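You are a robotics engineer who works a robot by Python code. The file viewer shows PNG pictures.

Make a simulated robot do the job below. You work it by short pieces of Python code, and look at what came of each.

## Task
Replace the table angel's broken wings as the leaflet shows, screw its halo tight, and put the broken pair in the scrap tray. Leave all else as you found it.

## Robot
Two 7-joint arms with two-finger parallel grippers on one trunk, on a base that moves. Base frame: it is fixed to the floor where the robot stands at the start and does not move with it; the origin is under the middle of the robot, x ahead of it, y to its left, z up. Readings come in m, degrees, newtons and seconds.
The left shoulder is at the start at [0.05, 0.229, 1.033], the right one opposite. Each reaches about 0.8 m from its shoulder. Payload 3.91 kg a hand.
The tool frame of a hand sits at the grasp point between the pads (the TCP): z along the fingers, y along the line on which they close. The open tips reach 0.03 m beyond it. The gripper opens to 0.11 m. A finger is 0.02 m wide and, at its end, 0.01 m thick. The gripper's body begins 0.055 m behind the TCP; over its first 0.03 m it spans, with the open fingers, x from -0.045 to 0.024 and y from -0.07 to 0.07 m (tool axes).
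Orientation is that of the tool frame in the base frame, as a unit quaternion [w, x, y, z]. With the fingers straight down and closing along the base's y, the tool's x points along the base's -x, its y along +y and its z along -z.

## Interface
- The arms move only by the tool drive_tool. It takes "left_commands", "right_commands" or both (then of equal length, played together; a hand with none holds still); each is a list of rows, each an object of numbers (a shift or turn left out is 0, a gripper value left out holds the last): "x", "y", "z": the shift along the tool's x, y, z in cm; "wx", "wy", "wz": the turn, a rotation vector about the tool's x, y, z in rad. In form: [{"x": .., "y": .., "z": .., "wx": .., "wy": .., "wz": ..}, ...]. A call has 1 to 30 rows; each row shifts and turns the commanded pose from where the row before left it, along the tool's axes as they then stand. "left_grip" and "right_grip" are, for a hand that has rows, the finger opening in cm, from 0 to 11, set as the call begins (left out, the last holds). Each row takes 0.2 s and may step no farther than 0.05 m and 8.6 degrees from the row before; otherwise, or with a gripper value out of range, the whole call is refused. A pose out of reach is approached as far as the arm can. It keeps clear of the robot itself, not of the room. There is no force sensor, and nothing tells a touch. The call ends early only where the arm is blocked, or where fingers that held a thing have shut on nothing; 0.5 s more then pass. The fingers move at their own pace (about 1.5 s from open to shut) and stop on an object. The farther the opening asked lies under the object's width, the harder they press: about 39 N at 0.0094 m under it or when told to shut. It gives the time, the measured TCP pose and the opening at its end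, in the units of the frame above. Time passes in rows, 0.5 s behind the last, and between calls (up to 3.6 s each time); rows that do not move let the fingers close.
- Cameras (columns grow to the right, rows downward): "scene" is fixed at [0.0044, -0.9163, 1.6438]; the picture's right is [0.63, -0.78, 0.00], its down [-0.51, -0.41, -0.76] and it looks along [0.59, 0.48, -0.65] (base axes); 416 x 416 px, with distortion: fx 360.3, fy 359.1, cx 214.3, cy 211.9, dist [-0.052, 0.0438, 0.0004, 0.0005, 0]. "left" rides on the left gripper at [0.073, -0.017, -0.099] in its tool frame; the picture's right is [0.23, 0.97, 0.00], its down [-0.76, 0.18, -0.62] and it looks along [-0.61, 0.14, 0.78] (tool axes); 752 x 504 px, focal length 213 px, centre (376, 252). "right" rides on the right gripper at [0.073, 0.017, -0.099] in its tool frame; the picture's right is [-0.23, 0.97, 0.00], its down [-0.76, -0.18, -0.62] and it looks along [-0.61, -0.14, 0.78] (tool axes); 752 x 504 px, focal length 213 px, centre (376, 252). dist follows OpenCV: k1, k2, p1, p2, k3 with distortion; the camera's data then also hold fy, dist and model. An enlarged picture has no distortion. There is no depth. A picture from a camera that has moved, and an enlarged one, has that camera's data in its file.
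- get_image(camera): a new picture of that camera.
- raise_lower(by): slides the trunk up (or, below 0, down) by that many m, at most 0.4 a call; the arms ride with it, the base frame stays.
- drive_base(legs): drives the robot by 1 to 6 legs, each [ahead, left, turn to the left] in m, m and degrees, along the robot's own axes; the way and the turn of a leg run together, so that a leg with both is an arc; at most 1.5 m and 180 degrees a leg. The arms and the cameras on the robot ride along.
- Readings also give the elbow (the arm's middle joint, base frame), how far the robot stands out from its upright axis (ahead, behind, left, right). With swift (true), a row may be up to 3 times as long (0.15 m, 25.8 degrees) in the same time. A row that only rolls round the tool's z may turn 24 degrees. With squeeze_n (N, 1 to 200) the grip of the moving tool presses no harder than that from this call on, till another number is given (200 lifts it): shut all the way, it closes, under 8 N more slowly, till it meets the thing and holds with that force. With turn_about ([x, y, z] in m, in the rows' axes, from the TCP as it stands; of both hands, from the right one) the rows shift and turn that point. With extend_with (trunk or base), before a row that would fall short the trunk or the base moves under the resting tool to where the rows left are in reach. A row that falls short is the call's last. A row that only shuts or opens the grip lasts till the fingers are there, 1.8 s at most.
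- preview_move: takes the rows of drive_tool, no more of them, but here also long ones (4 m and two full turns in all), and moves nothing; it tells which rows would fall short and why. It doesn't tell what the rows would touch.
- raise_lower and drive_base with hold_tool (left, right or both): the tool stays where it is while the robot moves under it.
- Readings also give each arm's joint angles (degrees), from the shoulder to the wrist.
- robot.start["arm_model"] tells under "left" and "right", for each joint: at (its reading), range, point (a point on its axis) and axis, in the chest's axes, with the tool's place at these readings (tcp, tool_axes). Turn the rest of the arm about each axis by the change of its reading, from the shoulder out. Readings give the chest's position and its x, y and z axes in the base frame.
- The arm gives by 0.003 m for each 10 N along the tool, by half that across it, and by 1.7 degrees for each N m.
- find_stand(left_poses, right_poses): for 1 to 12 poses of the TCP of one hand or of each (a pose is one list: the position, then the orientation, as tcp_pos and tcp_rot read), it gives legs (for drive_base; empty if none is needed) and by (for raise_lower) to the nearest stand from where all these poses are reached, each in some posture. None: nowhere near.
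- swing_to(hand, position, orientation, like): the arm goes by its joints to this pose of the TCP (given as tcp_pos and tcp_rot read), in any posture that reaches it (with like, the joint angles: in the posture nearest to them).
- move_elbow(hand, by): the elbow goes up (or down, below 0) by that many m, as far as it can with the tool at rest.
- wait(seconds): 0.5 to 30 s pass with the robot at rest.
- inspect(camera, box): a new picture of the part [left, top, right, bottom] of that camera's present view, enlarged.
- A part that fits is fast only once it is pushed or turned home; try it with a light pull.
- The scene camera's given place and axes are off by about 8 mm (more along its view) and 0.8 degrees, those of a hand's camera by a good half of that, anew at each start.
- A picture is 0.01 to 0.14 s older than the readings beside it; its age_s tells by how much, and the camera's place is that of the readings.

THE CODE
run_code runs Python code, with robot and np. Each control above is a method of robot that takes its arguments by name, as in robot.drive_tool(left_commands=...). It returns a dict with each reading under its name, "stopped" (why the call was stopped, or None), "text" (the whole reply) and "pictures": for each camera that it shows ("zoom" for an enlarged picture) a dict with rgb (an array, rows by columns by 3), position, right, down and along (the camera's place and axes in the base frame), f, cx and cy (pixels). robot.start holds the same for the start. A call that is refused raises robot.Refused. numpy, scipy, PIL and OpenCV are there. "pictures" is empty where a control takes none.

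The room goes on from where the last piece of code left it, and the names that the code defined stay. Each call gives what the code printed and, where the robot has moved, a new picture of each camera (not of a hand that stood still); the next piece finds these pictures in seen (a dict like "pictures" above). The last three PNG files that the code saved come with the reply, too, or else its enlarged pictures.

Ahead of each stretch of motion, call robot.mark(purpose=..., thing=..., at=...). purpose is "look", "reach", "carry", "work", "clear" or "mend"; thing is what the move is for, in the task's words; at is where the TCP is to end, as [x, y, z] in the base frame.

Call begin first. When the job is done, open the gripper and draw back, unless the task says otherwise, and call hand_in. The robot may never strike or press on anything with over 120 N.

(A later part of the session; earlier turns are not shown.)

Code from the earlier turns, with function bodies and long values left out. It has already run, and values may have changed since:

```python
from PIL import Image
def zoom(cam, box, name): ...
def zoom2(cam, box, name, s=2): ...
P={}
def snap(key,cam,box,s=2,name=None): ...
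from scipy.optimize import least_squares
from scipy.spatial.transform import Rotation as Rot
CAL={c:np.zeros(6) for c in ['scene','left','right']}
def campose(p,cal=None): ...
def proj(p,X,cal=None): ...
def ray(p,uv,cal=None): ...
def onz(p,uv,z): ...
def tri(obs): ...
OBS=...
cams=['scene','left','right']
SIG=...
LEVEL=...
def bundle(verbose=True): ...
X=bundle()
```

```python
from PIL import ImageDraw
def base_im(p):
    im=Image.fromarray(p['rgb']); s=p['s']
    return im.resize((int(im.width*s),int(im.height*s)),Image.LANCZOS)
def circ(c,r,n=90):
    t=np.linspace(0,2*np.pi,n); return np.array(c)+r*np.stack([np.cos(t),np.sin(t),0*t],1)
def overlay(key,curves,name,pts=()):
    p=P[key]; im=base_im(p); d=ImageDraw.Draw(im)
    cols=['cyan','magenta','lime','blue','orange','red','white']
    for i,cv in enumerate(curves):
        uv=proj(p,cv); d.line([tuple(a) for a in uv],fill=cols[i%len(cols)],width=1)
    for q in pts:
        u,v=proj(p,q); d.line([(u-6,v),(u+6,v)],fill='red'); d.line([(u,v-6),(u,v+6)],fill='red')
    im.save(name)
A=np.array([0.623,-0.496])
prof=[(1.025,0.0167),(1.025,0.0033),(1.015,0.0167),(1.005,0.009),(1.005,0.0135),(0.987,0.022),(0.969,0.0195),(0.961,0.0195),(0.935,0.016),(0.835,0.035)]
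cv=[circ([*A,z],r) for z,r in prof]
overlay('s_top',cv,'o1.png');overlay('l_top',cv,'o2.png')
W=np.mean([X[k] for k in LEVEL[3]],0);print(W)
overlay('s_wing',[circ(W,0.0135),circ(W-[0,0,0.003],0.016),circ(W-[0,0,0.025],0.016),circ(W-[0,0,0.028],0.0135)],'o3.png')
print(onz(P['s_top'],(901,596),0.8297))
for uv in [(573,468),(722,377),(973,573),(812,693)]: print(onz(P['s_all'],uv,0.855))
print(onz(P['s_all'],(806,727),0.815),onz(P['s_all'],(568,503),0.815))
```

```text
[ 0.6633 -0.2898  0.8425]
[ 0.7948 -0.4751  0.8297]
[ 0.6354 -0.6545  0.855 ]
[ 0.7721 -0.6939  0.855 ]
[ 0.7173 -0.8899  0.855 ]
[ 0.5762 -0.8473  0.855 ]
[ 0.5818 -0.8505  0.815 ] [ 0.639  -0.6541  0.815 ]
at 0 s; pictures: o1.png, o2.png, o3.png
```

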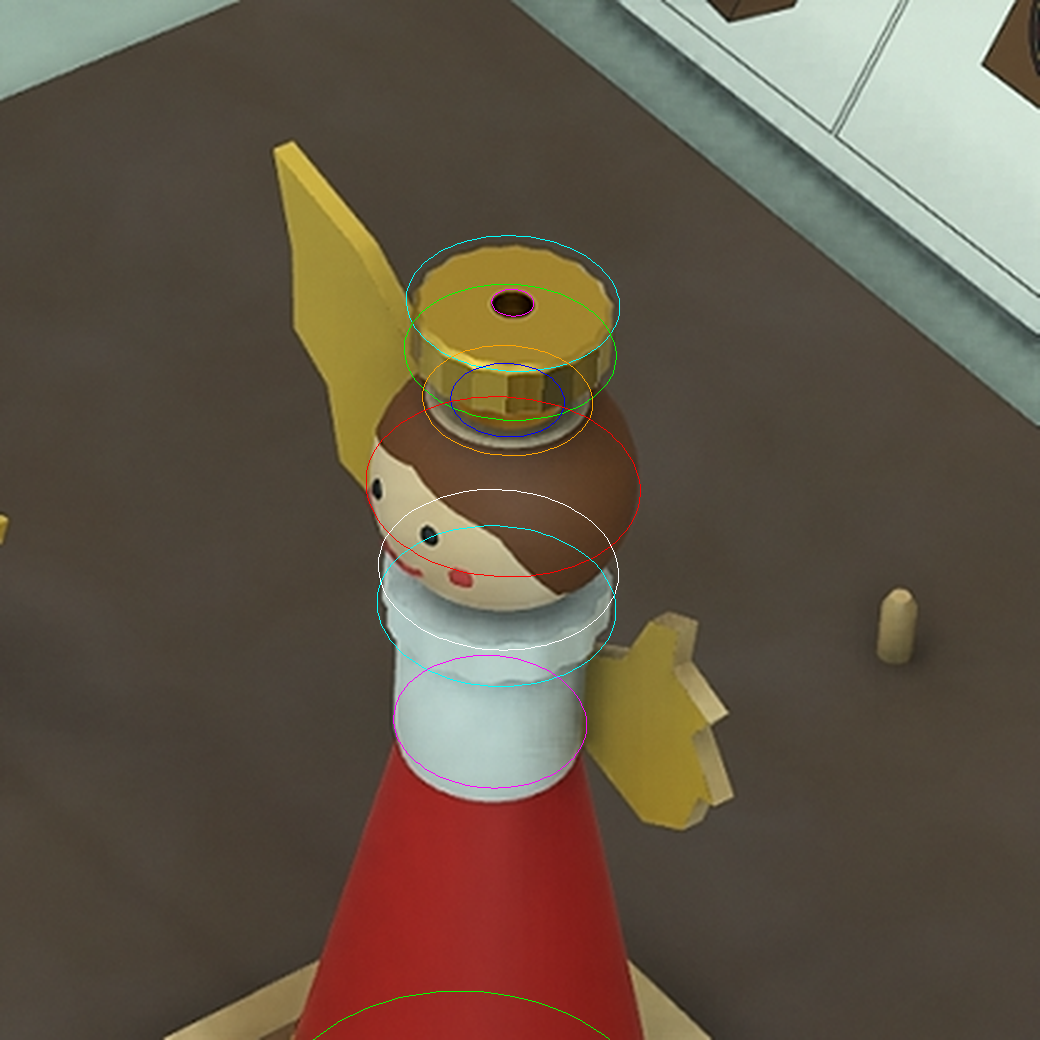

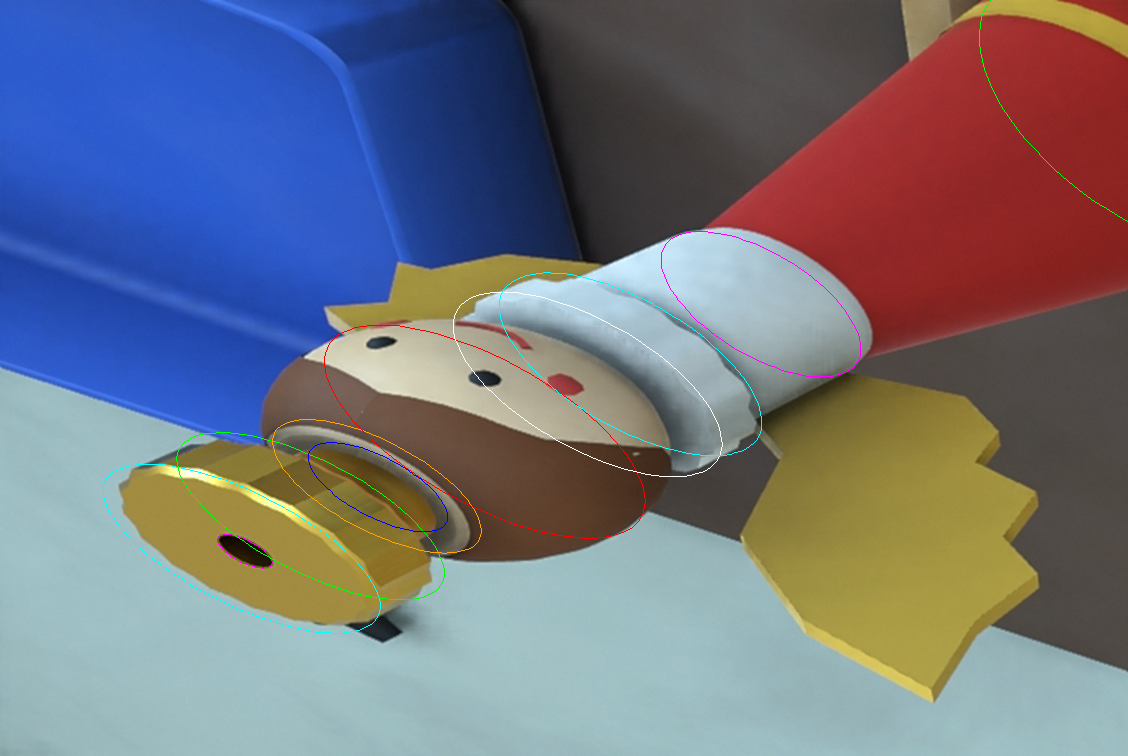

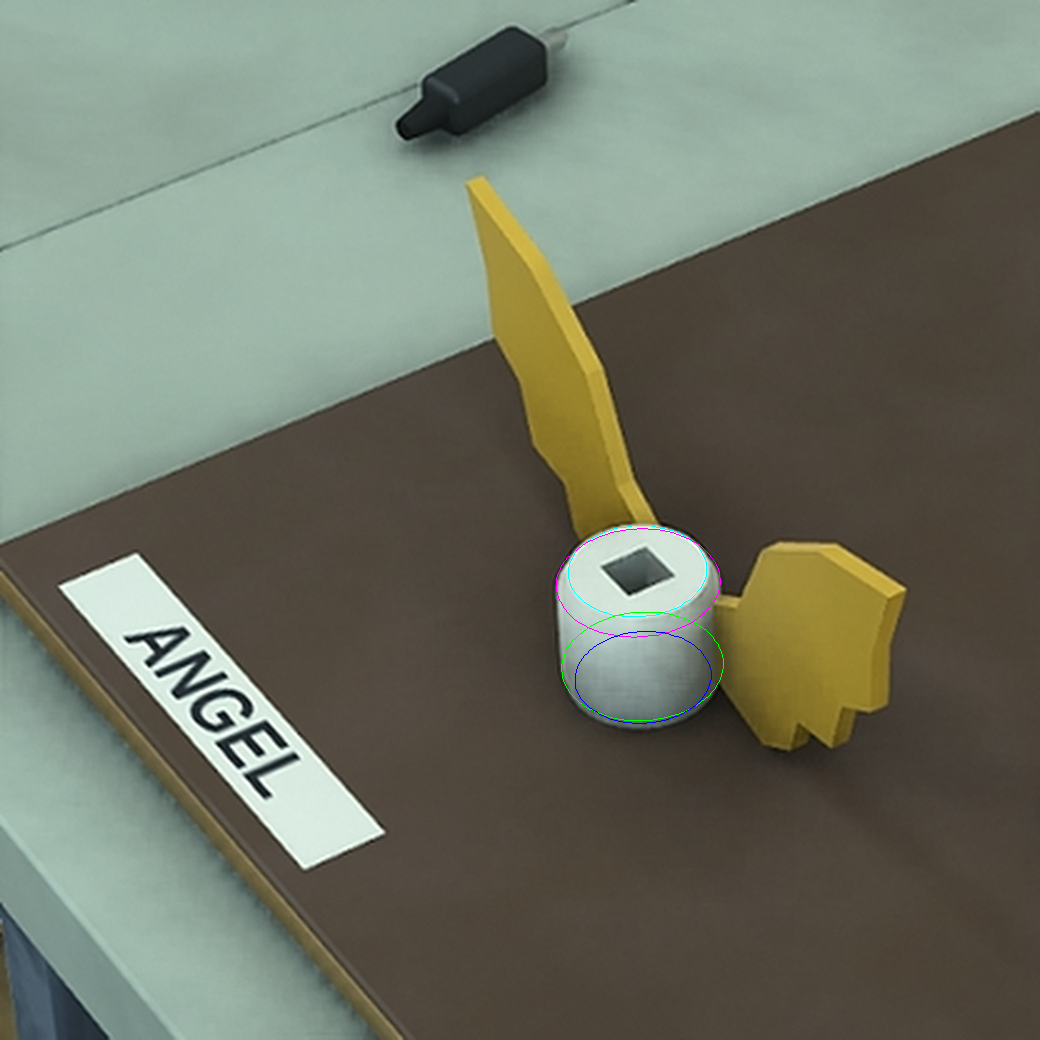

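```python
def q2R(q): return Rot.from_quat([q[1],q[2],q[3],q[0]]).as_matrix()
def R2q(R):
    q=Rot.from_matrix(R).as_quat(); return [q[3],q[0],q[1],q[2]]
ST=robot.start
def tool(h='right',st=None):
    st=st or ST; return np.array(st[h+'_tcp_pos']),q2R(st[h+'_tcp_rot'])
def fingers(h='right'):
    p,R=tool(h); g=ST[h+'_finger_gap']/2
    return [p+np.array([[-.01,s*g,-.03],[-.01,s*g,.03],[.01,s*g,.03],[.01,s*g,-.03]])@R.T for s in(-1,1)]
snap('r_f1','right',[215,205,340,289],1.5); snap('r_f2','right',[425,170,550,254],1.5); snap('s_lf','scene',[55,125,135,205],2.5)
overlay('r_f1',fingers(),'o1.png');overlay('r_f2',fingers(),'o2.png');overlay('s_lf',fingers('left')+fingers('right'),'o3.png')
yaw=np.radians(-16.55); N=np.array([np.cos(yaw),np.sin(yaw),0]); T=np.array([-np.sin(yaw),np.cos(yaw),0]); Z=np.array([0,0,1.])
def nt(p): return np.array([p@N,p@T,p[2]])
for uv in [(0,262),(640,1040),(540,212)]: print(nt(onz(P['s_all'],uv,0.811)))
pr=dict(robot.start['pictures']['right']);pr['s']=1;pr['cam']='right'
for uv in [(300,157),(443,166),(150,148),(578,176),(420,56),(450,54),(510,31),(550,20)]: print(uv,nt(onz(pr,uv,0.0)),onz(pr,uv,0.1))
```

```text
r_f1 (504, 752, 3) [ 0.245  -0.3443  1.3469] 1276.3 967.0 282.0
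r_f2 (504, 752, 3) [ 0.245  -0.3443  1.3469] 1276.3 -293.0 492.0
s_lf (416, 416, 3) [ 0.0044 -0.9163  1.6438] 1835.3 820.8 450.5
[ 0.5945 -0.004   0.811 ]
[ 0.5947 -0.7187  0.811 ]
[ 0.9918 -0.2043  0.811 ]
(300, 157) [ 0.697  -0.6941  0.    ] [ 0.4537 -0.8252  0.1   ]
(443, 166) [0.6943 0.1689 0.    ] [ 0.6789 -0.0588  0.1   ]
(150, 148) [ 0.7021 -1.5592  0.    ] [ 0.2301 -1.5942  0.1   ]
(578, 176) [0.7006 1.0275 0.    ] [0.9108 0.7015 0.1   ]
(420, 56) [ 0.213  -0.0649  0.    ] [ 0.1901 -0.1392  0.1   ]
(450, 54) [0.1975 0.0729 0.    ] [ 0.2128 -0.013   0.1   ]
(510, 31) [0.1074 0.317  0.    ] [0.1972 0.2274 0.1   ]
(550, 20) [0.0643 0.4746 0.    ] [0.2004 0.3787 0.1   ]
at 0 s; pictures: o1.png, o2.png, o3.png
```

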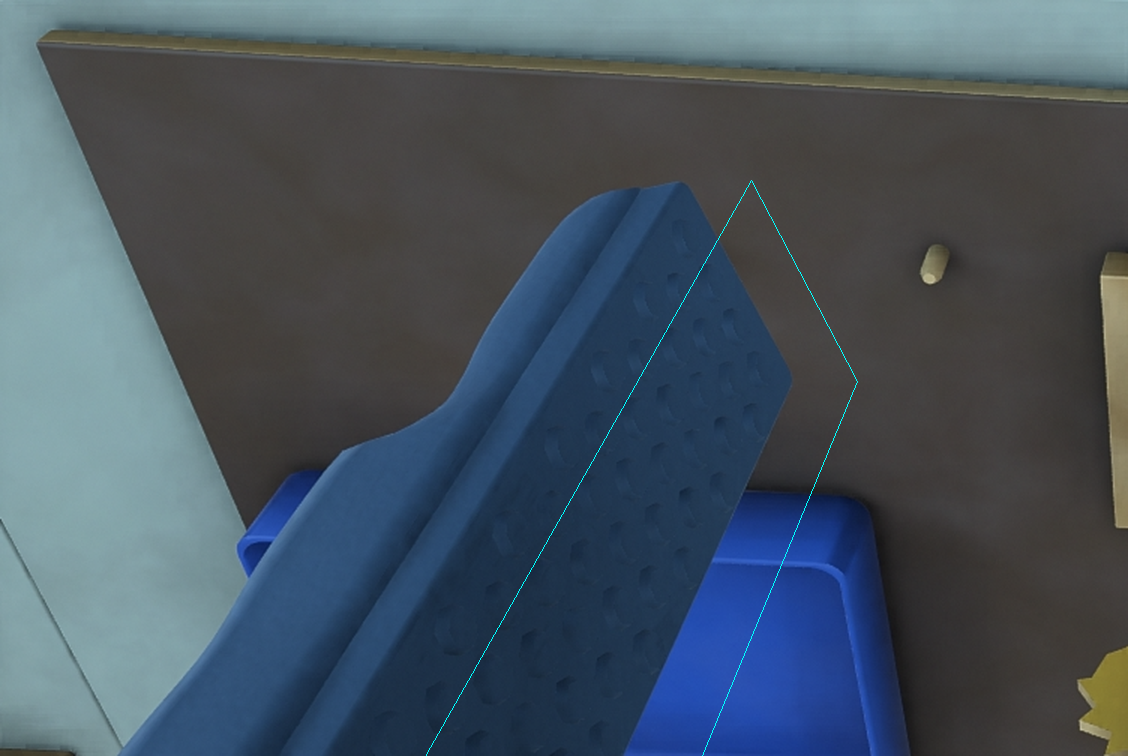

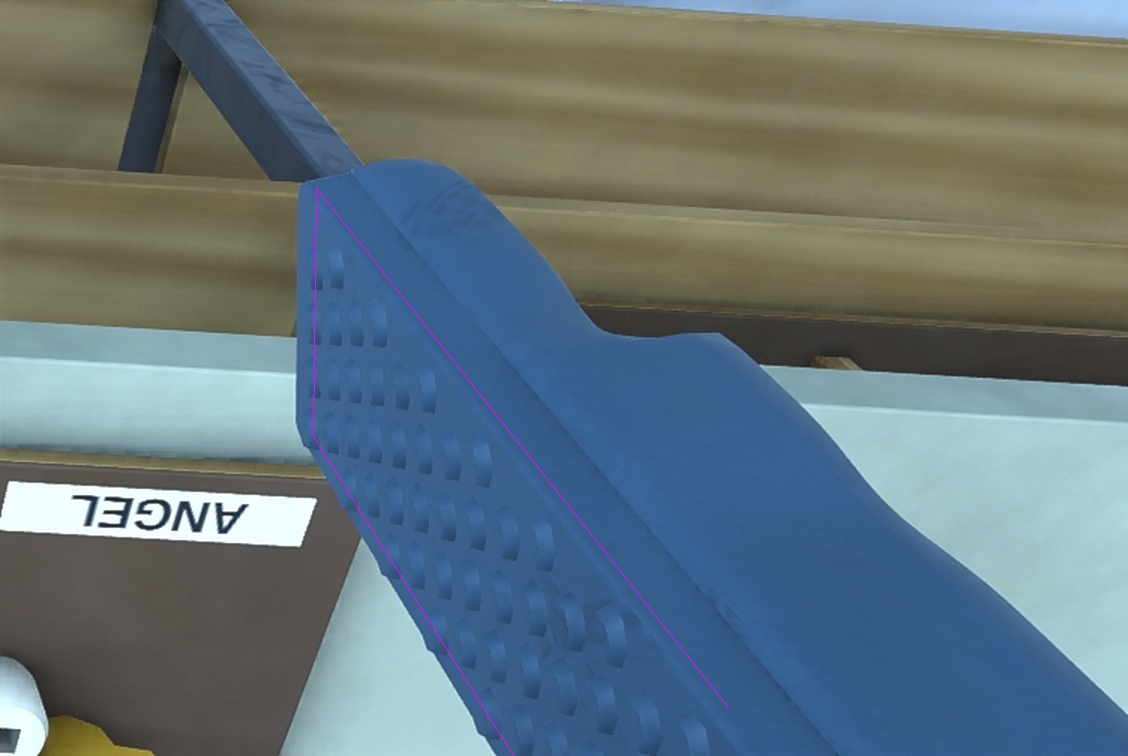

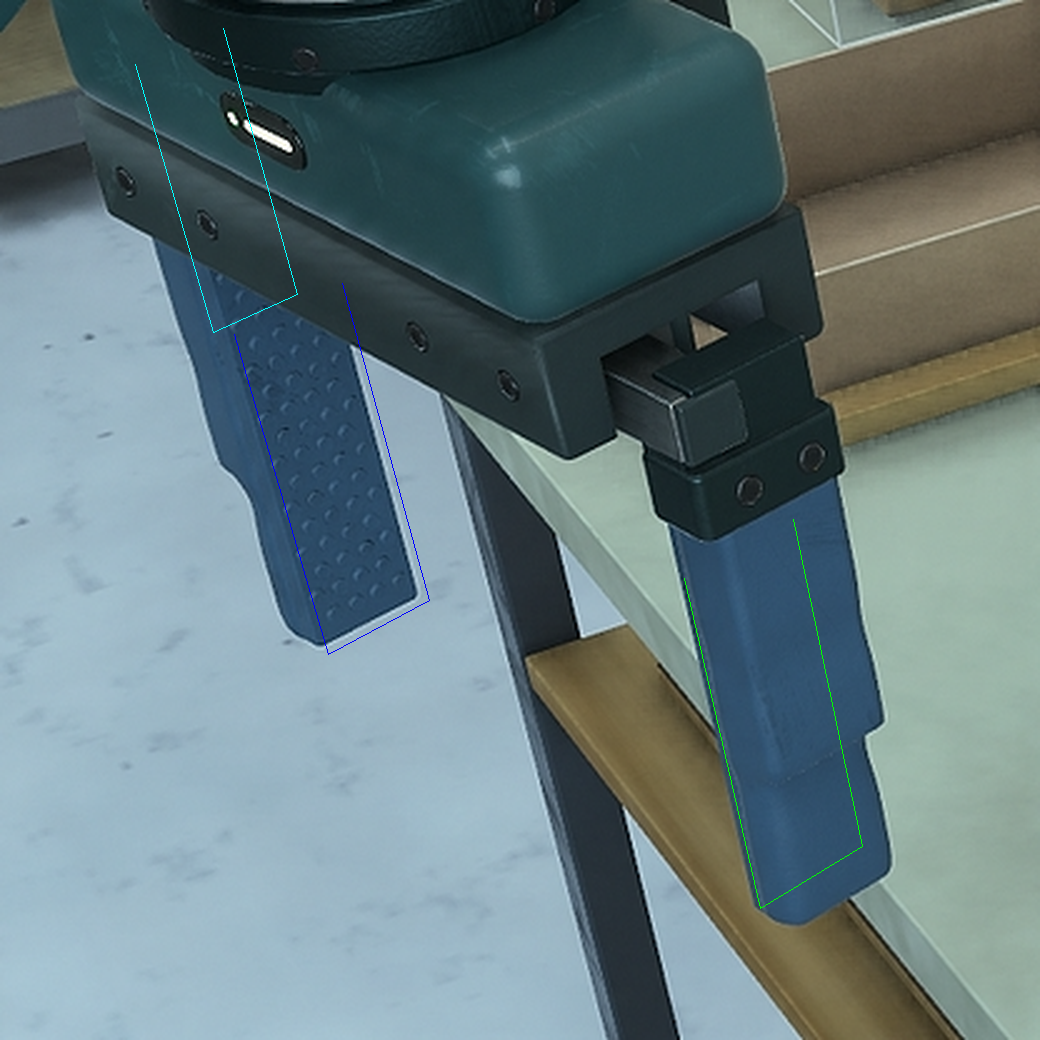

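```python
def orth(R):
    U,_,Vt=np.linalg.svd(R); return U@Vt
def nomR(sg):
    a=np.radians(13.1)*sg; e=np.radians(38.5)
    r=np.array([-np.sin(a),np.cos(a),0]); al=np.array([-np.sin(e)*np.cos(a),-np.sin(e)*np.sin(a),np.cos(e)])
    return np.array([r,np.cross(al,r),al]).T
NOM={'right':(np.array([.073,.017,-.099]),nomR(1)),'left':(np.array([.073,-.017,-.099]),nomR(-1))}
STA={}   # station -> dict(hand,p0,R0,d,gap)
def add_station(name,hand,pic,st=None):
    p1,R1=tool(hand,st); Rc=orth(np.array([pic['right'],pic['down'],pic['along']]).T)
    R2=Rc@NOM[hand][1].T; R0=orth(R1+R2); p2=np.array(pic['position'])-R0@NOM[hand][0]
    STA[name]=dict(hand=hand,p0=(p1+p2)/2,R0=R0,d=np.zeros(6),gap=(st or ST)[hand+'_finger_gap'])
def stpose(name,D=None):
    s=STA[name]; d=s['d'] if D is None or name not in D else D[name]
    return s['p0']+d[:3],Rot.from_rotvec(d[3:]).as_matrix()@s['R0']
def campose(p,cal=None):
    cal=CAL if cal is None else cal
    if p['cam']=='scene':
        if '_R' not in p: p['_R']=orth(np.array([p['right'],p['down'],p['along']]).T)
        c,R=np.array(p['position']),p['_R']
    else:
        tp,tR=stpose(p['st'],cal); c=tp+tR@NOM[p['cam']][0]; R=tR@NOM[p['cam']][1]
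    d=cal[p['cam']]
    return c+R@d[:3],R@Rot.from_rotvec(d[3:]).as_matrix()
add_station('R0','right',P['r_f1']);add_station('L0','left',P['l_top'])
for k,p in P.items():
    if p['cam']!='scene': p['st']='R0' if p['cam']=='right' else 'L0'
# finger-tip corners: (picture, station, sign x, sign y, uv)
FOBS=[('r_f1','R0',1,-1,(686,181)),('r_f1','R0',-1,-1,(794,380)),('r_f2','R0',1,1,(299,183)),('r_f2','R0',-1,1,(296,433)),
      ('s_lf','R0',1,1,(321,648)),('s_lf','R0',-1,1,(418,597))]
OBS['mat_nr']=[('r_f1',(37,45)),('s_all',(629,931))]
OBS['peg1'].append(('r_f1',(929.5,276.5)))
LEVEL[1].append('mat_nr')
def bundle(show=None):
    names=list(OBS); sn=list(STA); keys=cams+sn; n0=6*len(keys)
    x0=np.concatenate([CAL[c] for c in cams]+[STA[s]['d'] for s in sn]+[X[n] if n in X else tri(OBS[n]) for n in names])
    used={k for n in names for k,_ in OBS[n]}|{f[0] for f in FOBS}
    def pj(p,cr,Xw):
        q=(Xw-cr[0])@cr[1]; return np.array([p['f']*q[0]/q[2]+p['cx'],p['f']*q[1]/q[2]+p['cy']])*p['s']
    def res(x):
        cal={c:x[6*i:6*i+6] for i,c in enumerate(keys)}
        Xs={n:x[n0+3*i:n0+3+3*i] for i,n in enumerate(names)}
        cc={};CR={}
        for k in used:
            kk=P[k].get('st','scene')
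            if kk not in cc: cc[kk]=campose(P[k],cal)
            CR[k]=cc[kk]
        r=[cal[c]/SIG[c] for c in cams]+[cal[s]/np.array([.0005]*3+[.0015]*3) for s in sn]
        for n in names:
            for k,uv in OBS[n]: r.append((pj(P[k],CR[k],Xs[n])-uv)/(1.5 if P[k]['s']>1 else 1.0))
        for k,s,sx,sy,uv in FOBS:
            tp,tR=stpose(s,cal); r.append((pj(P[k],CR[k],tp+tR@[.01*sx,STA[s]['gap']/2*sy,.03])-uv)/3)
        for g in LEVEL:
            z=np.array([Xs[n][2] for n in g]); r.append((z-z.mean())/0.0003)
        return np.concatenate(r)
    s=least_squares(res,x0,x_scale=0.001,loss='soft_l1',f_scale=2,max_nfev=25)
    for i,c in enumerate(keys):
        if c in cams: CAL[c]=s.x[6*i:6*i+6]
        else: STA[c]['d']=s.x[6*i:6*i+6]
    X.update({n:s.x[n0+3*i:n0+3+3*i] for i,n in enumerate(names)})
    sd=np.sqrt(np.diag(np.linalg.inv(s.jac.T@s.jac)))
    for i,c in enumerate(keys): print(c,s.x[6*i:6*i+3]*1000,np.degrees(s.x[6*i+3:6*i+6]))
    for i,n in enumerate(names):
        e=[np.round(proj(P[k],X[n])-uv,1).tolist() for k,uv in OBS[n]]
        if show is None or n in show or np.abs(e).max()>4: print(n,nt(X[n]),np.round(sd[n0+3*i:n0+3+3*i]*1000,1),e)
    print('fingers',[np.round(proj(P[k],stpose(s)[0]+stpose(s)[1]@[.01*sx,STA[s]['gap']/2*sy,.03])-uv,1).tolist() for k,s,sx,sy,uv in FOBS])
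bundle(['halo0','peg1','peg2','nr_b','h_nl','h_fr','mat_nr'])
AM=robot.start['arm_model']
def fk(h,q):
    m=AM[h]; R=np.eye(3); t=np.zeros(3); pts=[]
    for i in range(7):
        a=np.array(m['axis'][i]);a=a/np.linalg.norm(a);pt=np.array(m['point'][i]); pts.append(R@pt+t)
        Ri=Rot.from_rotvec(a*np.radians(q[i]-m['at'][i])).as_matrix()
        t=t+R@(pt-Ri@pt); R=R@Ri
    return R@np.array(m['tcp'])+t,R@orth(np.array(m['tool_axes']).T),pts
def ik(h,p,R,q0):
    rg=np.array(AM[h]['range'])
    def f(q):
        a,B,_=fk(h,q); return np.concatenate([(a-p)*1000,Rot.from_matrix(B@R.T).as_rotvec()*300,(q-q0)[:6]*0.002])
    s=least_squares(f,np.clip(q0,rg[:,0]+1,rg[:,1]-1),bounds=(rg[:,0],rg[:,1])); return s.x,np.linalg.norm(s.fun[:6])
def down(az):
    a=np.radians(az); x=np.array([np.cos(a),np.sin(a),0]); return np.array([x,np.cross(-Z,x),-Z]).T
q0=np.array(ST['right_joint angles'],float); q0[6]=-80
for bn,bt,rise in [(0.25,-0.14,0.0),(0.25,-0.14,0.1),(0.27,-0.14,0.1)]:
    print(bn,bt,rise)
    for nm,p in [('halo',(.738,-.299,1.045)),('up',(.738,-.299,1.10)),('peg1',(.688,-.408,.85)),('new',(.718,-.09,.85)),('tray',(.85,-.545,.86)),('trayup',(.83,-.5,.98))]:
        q,e=ik('right',np.array(p)-[bn,bt,1.033+rise],down(90),q0); print(' ',nm,np.round(q),round(e,1),fk('right',q)[2][3]+[bn,bt,1.033+rise])
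```

```text
scene [-3.3703  2.895  -0.174 ] [ 0.4041  0.0405 -0.1338]
left [-1.9721  1.6864  2.34  ] [-0.3871  0.4775 -0.3408]
right [ 1.9977 -0.5823  5.4973] [ 0.3104 -0.0383 -0.2686]
R0 [-0.0484  0.0209  0.04  ] [-0.008   0.0384 -0.0151]
L0 [ 0.0832 -0.0341 -0.0193] [ 0.0167 -0.0207  0.0413]
nr_b [ 0.6873 -0.3494  0.8119] [2.8 1.9 4. ] [[0.1, 0.4], [0.4, -0.3], [-0.0, 0.5]]
peg1 [ 0.6912 -0.4048  0.8268] [2.7 2.2 3.9] [[-0.7, -0.0], [-0.4, 0.4], [-0.1, 0.1], [-0.4, 0.9]]
peg2 [ 0.6914 -0.4847  0.8271] [2.7 2.6 4. ] [[-0.0, 0.5], [0.3, 0.4]]
halo0 [ 0.7407 -0.295   1.0224] [2.9 1.6 2.4] [[0.2, -0.4], [0.1, -0.5]]
h_nl [ 0.7153 -0.081   0.8398] [3.5 1.7 3.9] [[0.1, 0.2], [0.3, 0.1]]
h_fr [ 0.7258 -0.0914  0.8398] [3.6 1.7 3.9] [[-0.1, 0.1], [0.0, 0.2]]
mat_nr [ 0.6335 -0.6728  0.8118] [2.3 3.8 4. ] [[-0.5, -1.1], [1.1, -3.1]]
fingers [[-1.1, -3.2], [4.8, 4.9], [-1.5, -3.7], [-0.8, 3.0], [-3.2, 0.6], [2.6, -1.4]]
0.25 -0.14 0.0
  halo [-65. 147.  90.  83. -70. 105. -37.] 5.0 [ 0.5459 -0.521   1.1467]
  up [-59. 147.  90.  80. -67. 108. -39.] 20.6 [ 0.5331 -0.521   1.1711]
  peg1 [-42. 144.  23. 108. -57.  53. -52.] 0.0 [ 0.4828 -0.5456  1.2115]
  new [-66. 147.  68. 112. -75.  61. -17.] 148.7 [ 0.5498 -0.5223  1.1359]
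  tray [-66. 147.  32.  51. -45.  72. -90.] 8.0 [ 0.5497 -0.529   1.1255]
  trayup [-56. 147.  43.  53. -52.  88. -82.] 0.0 [ 0.5304 -0.5263  1.1696]
0.25 -0.14 0.1
  halo [-60. 147.  66.  91. -65.  84. -38.] 0.0 [ 0.5383 -0.5225  1.2601]
  up [-60. 147.  75.  87. -66.  94. -38.] 0.0 [ 0.5377 -0.5216  1.2624]
  peg1 [-57. 146.  22. 106. -67.  41. -46.] 0.0 [ 0.5288 -0.5357  1.2609]
  new [-66. 147.  56. 115. -80.  49. -16.] 178.5 [ 0.5503 -0.524   1.2321]
  tray [-66. 147.  19.  64. -38.  52. -90.] 41.5 [ 0.5484 -0.5324  1.2229]
  trayup [-61. 147.  34.  61. -48.  72. -81.] 0.0 [ 0.5408 -0.5284  1.2475]
0.27 -0.14 0.1
  halo [-54. 147.  59.  97. -61.  79. -37.] 0.0 [ 0.5437 -0.5234  1.2834]
  up [-52. 147.  65.  92. -59.  87. -39.] 0.0 [ 0.537  -0.5226  1.2937]
  peg1 [-55. 144.  22. 110. -72.  41. -41.] 0.0 [ 0.5396 -0.5472  1.2615]
  new [-66. 147.  56. 117. -81.  49. -14.] 172.9 [ 0.5703 -0.5239  1.2322]
  tray [-66. 147.  18.  65. -37.  52. -90.] 26.4 [ 0.5683 -0.5326  1.2227]
  trayup [-55. 147.  26.  68. -44.  68. -81.] 0.0 [ 0.5477 -0.5304  1.2693]
at 0 s; pictures: none, as the robot has not moved
```

```python
q0=np.array(ST['left_joint angles'],float)
for bn,bt,rise in [(0.25,-0.60,0.0),(0.27,-0.60,0.0),(0.27,-0.60,0.08)]:
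    print(bn,bt,rise)
    for nm,p,az in [('halo',(.74,-.295,1.045),180),('halo',(.74,-.295,1.045),90),('up',(.74,-.295,1.10),-90),('peg1',(.691,-.405,.85),-90),('peg2',(.691,-.485,.85),-90),('new',(.72,-.086,.85),-90),('tray',(.85,-.545,.86),-90),('trayup',(.83,-.5,.98),-90)]:
        q,e=ik('left',np.array(p)-[bn,bt,1.033+rise],down(az),q0); print(' ',nm,np.round(q),round(e,1),fk('left',q)[2][3]+[bn,bt,1.033+rise])
for k,b in [('l_f1',[215,160,340,244]),('l_f2',[415,200,540,284])]:
    snap(k,'left',b,1.5)['st']='L0'
overlay('l_f1',fingers('left'),'o1.png');overlay('l_f2',fingers('left'),'o2.png')
```

```text
0.25 -0.6 0.0
  halo [ 124.   48. -105.   81.  -69.  104. -147.] 0.0 [ 0.4869 -0.1544  1.1538]
  halo [  99.   47.  -65.  116.  -75.  115. -172.] 211.6 [ 0.5203 -0.1565  1.0773]
  up [ 128.   43. -103.   73.  -67.  111.  -60.] 0.0 [ 0.4902 -0.1719  1.1767]
  peg1 [ 108.   46. -111.  108.  -81.   79.  -31.] 0.0 [ 0.5217 -0.1629  1.0964]
  peg2 [ 106.   33. -109.  104.  -79.   77.  -22.] 0.0 [ 0.5627 -0.22    1.1013]
  new [ 110.   70. -117.   75.  -81.   84.  -86.] 0.0 [ 0.4206 -0.0868  1.0672]
  tray [  99.    4. -109.   46.  -71.   84.  -50.] 0.0 [ 0.6075 -0.3692  1.0767]
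  trayup [ 111.   12. -105.   54.  -67.   94.  -50.] 0.0 [ 0.5878 -0.3243  1.1399]
0.27 -0.6 0.0
  halo [ 125.   51. -104.   86.  -69.  105. -144.] 0.0 [ 0.4951 -0.1427  1.15  ]
  halo [ 100.   48.  -64.  118.  -73.  115. -172.] 200.9 [ 0.5353 -0.1517  1.078 ]
  up [ 129.   47. -102.   78.  -67.  111.  -57.] 0.0 [ 0.4988 -0.159   1.1728]
  peg1 [ 108.   48. -111.  112.  -81.   79.  -28.] 0.0 [ 0.5339 -0.1548  1.096 ]
  peg2 [ 106.   34. -108.  109.  -80.   77.  -19.] 0.0 [ 0.5784 -0.2131  1.1019]
  new [ 111.   74. -116.   81.  -83.   85.  -85.] 0.0 [ 0.4202 -0.0785  1.0622]
  tray [ 101.    8. -109.   56.  -71.   82.  -45.] 0.0 [ 0.6254 -0.3481  1.0846]
  trayup [ 113.   16. -105.   62.  -67.   93.  -46.] 0.0 [ 0.6023 -0.3053  1.1447]
0.27 -0.6 0.08
  halo [ 119.   55. -108.   94.  -73.   95. -142.] 0.0 [ 0.4922 -0.1281  1.2014]
  halo [  90.   48.  -65.  123.  -82.  115. -172.] 195.7 [ 0.5394 -0.1513  1.1203]
  up [ 123.   52. -105.   89.  -70.  102.  -54.] 0.0 [ 0.4937 -0.1371  1.2205]
  peg1 [ 100.   46. -117.  111.  -90.   69.  -26.] 0.0 [ 0.5478 -0.1623  1.1451]
  peg2 [  99.   32. -114.  107.  -89.   69.  -17.] 0.0 [ 0.5905 -0.2219  1.1454]
  new [ 102.   72. -120.   79.  -82.   73.  -85.] 0.0 [ 0.4323 -0.0818  1.1274]
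  tray [  93.    7. -112.   54.  -74.   75.  -45.] 0.0 [ 0.6299 -0.3536  1.1232]
  trayup [ 106.   18. -107.   68.  -71.   85.  -43.] 0.0 [ 0.6109 -0.2951  1.1909]
l_f1 (504, 752, 3) [ 0.3405 -0.073   1.2909] 1276.3 967.0 552.0
l_f2 (504, 752, 3) [ 0.3405 -0.073   1.2909] 1276.3 -233.0 312.0
at 0 s; pictures: l_f2.png, o1.png, o2.png
```

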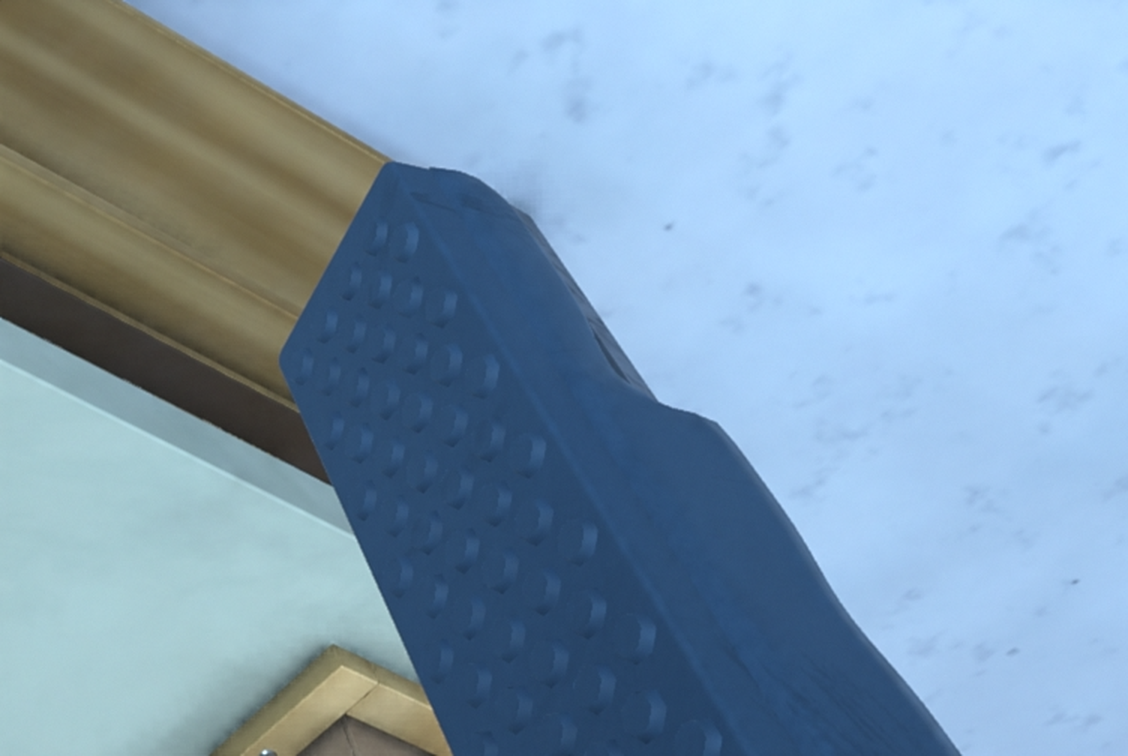

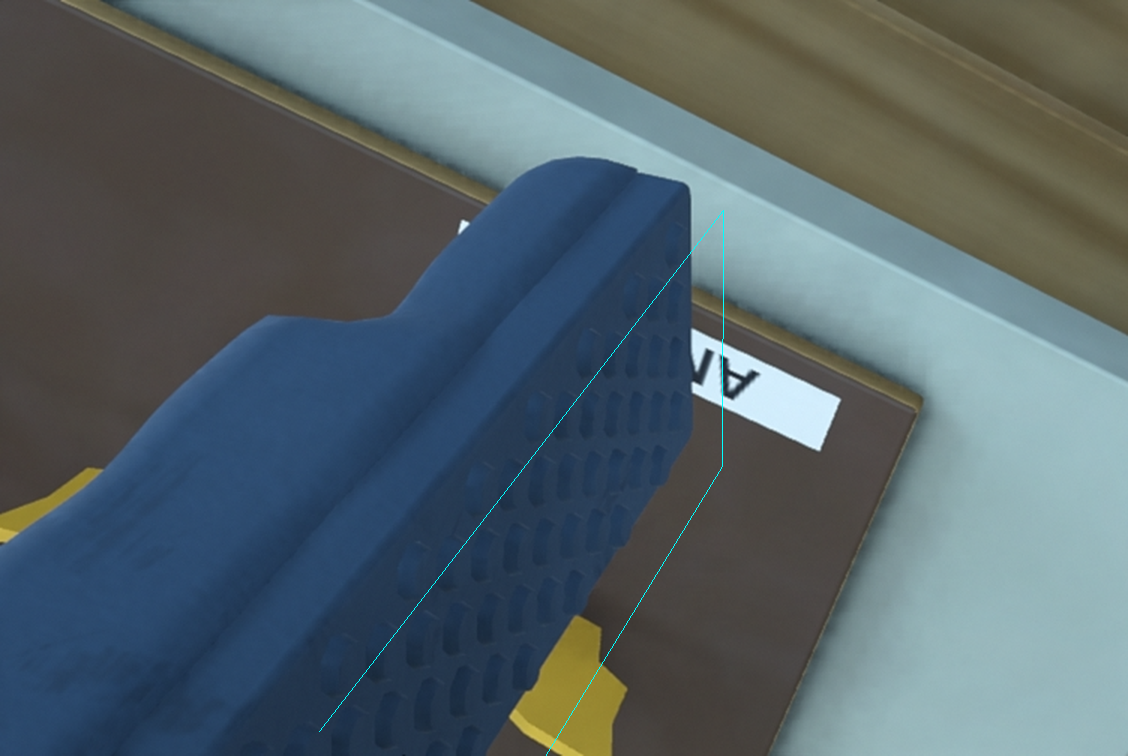

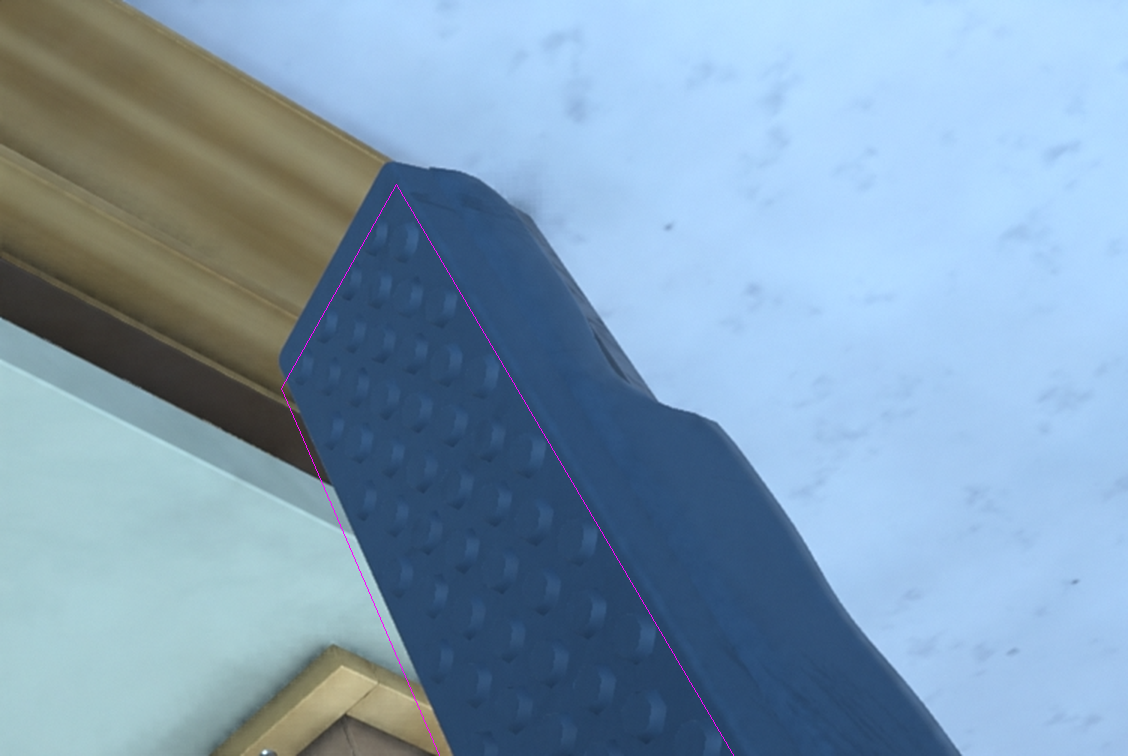

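```python
FOBS+=[('l_f1','L0',1,-1,(690,183)),('l_f1','L0',-1,-1,(692,434)),('l_f2','L0',1,1,(389,160)),('l_f2','L0',-1,1,(278,360))]
FOBS=[(k,s,np.sign(sx)*0.98,sy,uv) for k,s,sx,sy,uv in FOBS]
OBS['lab_nl'].append(('l_f1',(841,399)));OBS['lab_fl'].append(('l_f1',(821,451)))
bundle(['halo0','peg1','peg2','nr_b','h_nl','h_fr','mat_nr'])
tg=0.26*N-0.60*T; th=np.radians(-16.5)
V=np.array([[np.sin(th),-(1-np.cos(th))],[1-np.cos(th),np.sin(th)]])/th
al=np.linalg.solve(V,tg[:2]);print(al)
robot.mark(purpose='reach',thing="the table angel's halo",at=[round(float(v),3) for v in X['halo0']+[0,0,0.02]])
ST=robot.drive_base(legs=[[float(al[0]),float(al[1]),-16.5]]);print(ST['text'])
```

```text
scene [-2.3156  3.7437 -2.2542] [ 0.4529  0.0323 -0.1485]
left [-1.0274  3.4582  5.1364] [-0.3609  0.4071 -0.271 ]
right [ 1.7743 -0.5995  5.5372] [ 0.2921  0.0528 -0.2694]
R0 [ 0.0467  0.1084 -0.0014] [-0.0021  0.0272 -0.0089]
L0 [-0.0095 -0.1075  0.0223] [ 0.0227 -0.0058  0.0212]
nr_b [ 0.6891 -0.3488  0.8096] [1.8 1.5 2.5] [[0.2, 0.4], [0.2, -0.3], [0.3, 0.3]]
peg1 [ 0.6931 -0.4045  0.8245] [1.8 1.7 2.5] [[-0.6, -0.1], [-0.5, 0.3], [0.0, 0.0], [-0.5, 0.8]]
peg2 [ 0.6932 -0.4847  0.8248] [1.8 2.  2.6] [[-0.1, 0.5], [0.2, 0.5]]
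halo0 [ 0.7427 -0.2941  1.0209] [1.6 1.3 1.7] [[0.1, -0.2], [0.0, -0.2]]
h_nl [ 0.7172 -0.0792  0.8377] [2.1 1.1 2.6] [[0.1, 0.2], [0.3, 0.2]]
h_fr [ 0.7278 -0.0896  0.8377] [2.2 1.1 2.6] [[-0.1, 0.1], [0.0, 0.2]]
mat_nr [ 0.6353 -0.6733  0.8094] [1.7 2.9 2.5] [[-0.7, -1.0], [0.9, -3.8]]
fingers [[-0.7, -1.6], [3.0, 2.5], [-1.4, -1.1], [-1.0, 0.4], [-2.5, -0.4], [1.0, -1.2], [0.6, -2.5], [0.6, 4.5], [0.2, -3.1], [-1.5, 2.2]]
[ 0.1713 -0.6334]
clock: 5.8
left_tcp_pos: [0.4569, -0.8162, 1.1933]
left_tcp_rot: [0.0, 0.145, 0.989, 0.0]
left_finger_gap: 0.1097
left_joint angles: [133.7, -7.3, -89.5, 45.1, -53.1, 115.2, -118.8]
left_elbow: [0.388, -0.5591, 1.2443]
right_tcp_pos: [0.2803, -1.081, 1.2479]
right_tcp_rot: [0.0, 0.145, 0.989, 0.0]
right_finger_gap: 0.1098
right_joint angles: [2.9, 146.3, 20.5, 76.7, -33.6, 115.2, -170.1]
right_elbow: [0.0192, -1.0371, 1.2957]
trunk travel left (down, up): [-0.253, 0.25]
robot x, y, heading: [0.0815, -0.6469, -16.7]
stands out: [0.459, 0.295, 0.295, 0.464]
chest position: [0.0771, -0.6444, 1.033]
chest axes: [[0.958, -0.2869, 0.0001], [0.2869, 0.958, 0.0007], [-0.0003, -0.0006, 1.0]]
at 6 s; pictures: scene, right, left
```

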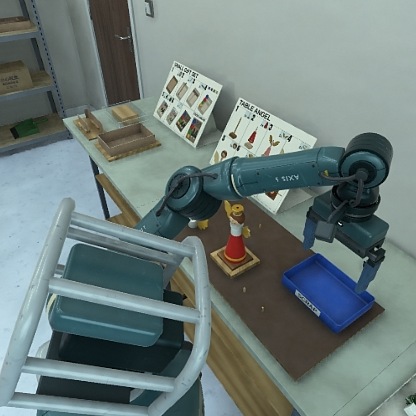

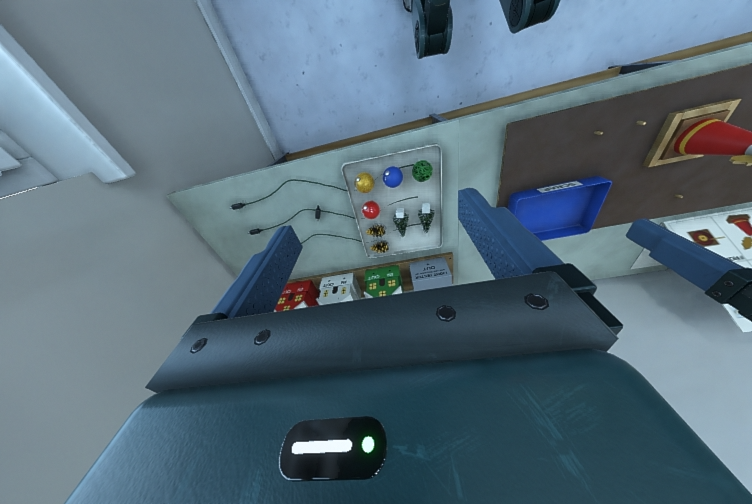

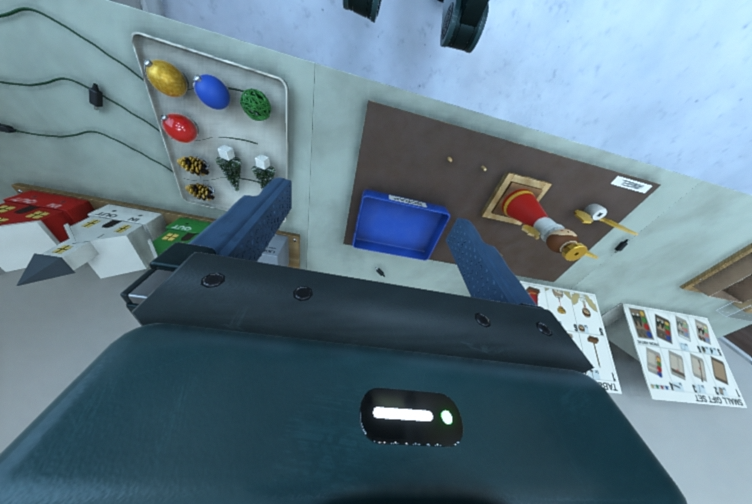

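```python
def hsnap(key,cam,stn,center=None,box=None,w=125):
    if stn not in STA:
        pic=robot.get_image(camera=cam)['pictures'][cam]; add_station(stn,cam,pic)
    if box is None:
        u,v=proj(dict(cam=cam,st=stn,f=212.72,cx=376,cy=252,s=1),center); h=w*504/752
        u=np.clip(u,w/2,752-w/2); v=np.clip(v,h/2,504-h/2)
        box=[int(round(a)) for a in (u-w/2,v-h/2,u+w/2,v+h/2)]
    p=zoom2(cam,box,'tmp.jpg',1); p.update(s=1.5,cam=cam,st=stn); P[key]=p
    base_im(p).save(key+'.png')
    pr={n:np.round(proj(p,X[n])).astype(int).tolist() for n in X}
    print(key,{n:v for n,v in pr.items() if 0<v[0]<1128 and 0<v[1]<756})
    return p
hsnap('l1_a','left','L1',box=[435,145,560,229]);hsnap('l1_b','left','L1',box=[535,172,675,266]);hsnap('r1_a','right','R1',box=[590,85,752,205]);
```

```text
l1_a {'nr_t': [675, 260], 'nl_t': [1058, 360], 'fr_t': [433, 646], 'fl_t': [779, 724], 'nr_b': [646, 240], 'nl_b': [1022, 338], 'peg1': [460, 222], 'peg2': [150, 141]}
l1_b {'nl_t': [141, 104], 'nl_b': [109, 85], 'halo0': [348, 665], 'eyeL': [334, 499], 'eyeR': [280, 487], 'lab_nl': [958, 115], 'lab_fl': [895, 173], 'lab_fr': [621, 97], 'lab_nr': [678, 36], 'h_nl': [562, 336], 'h_fl': [531, 365], 'h_fr': [502, 359], 'h_nr': [532, 328], 'wl_n': [846, 503], 'wl_f': [832, 514], 'wr_n': [410, 398], 'wr_f': [397, 410], 'owl_n': [524, 691], 'owl_f': [508, 705]}
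r1_a {'nr_t': [658, 178], 'nl_t': [1064, 85], 'fr_t': [476, 514], 'fl_t': [823, 444], 'nr_b': [610, 174], 'nl_b': [1004, 82], 'peg1': [456, 237], 'peg2': [185, 298]}
at 6 s; pictures: l1_a.png, l1_b.png, r1_a.png
```

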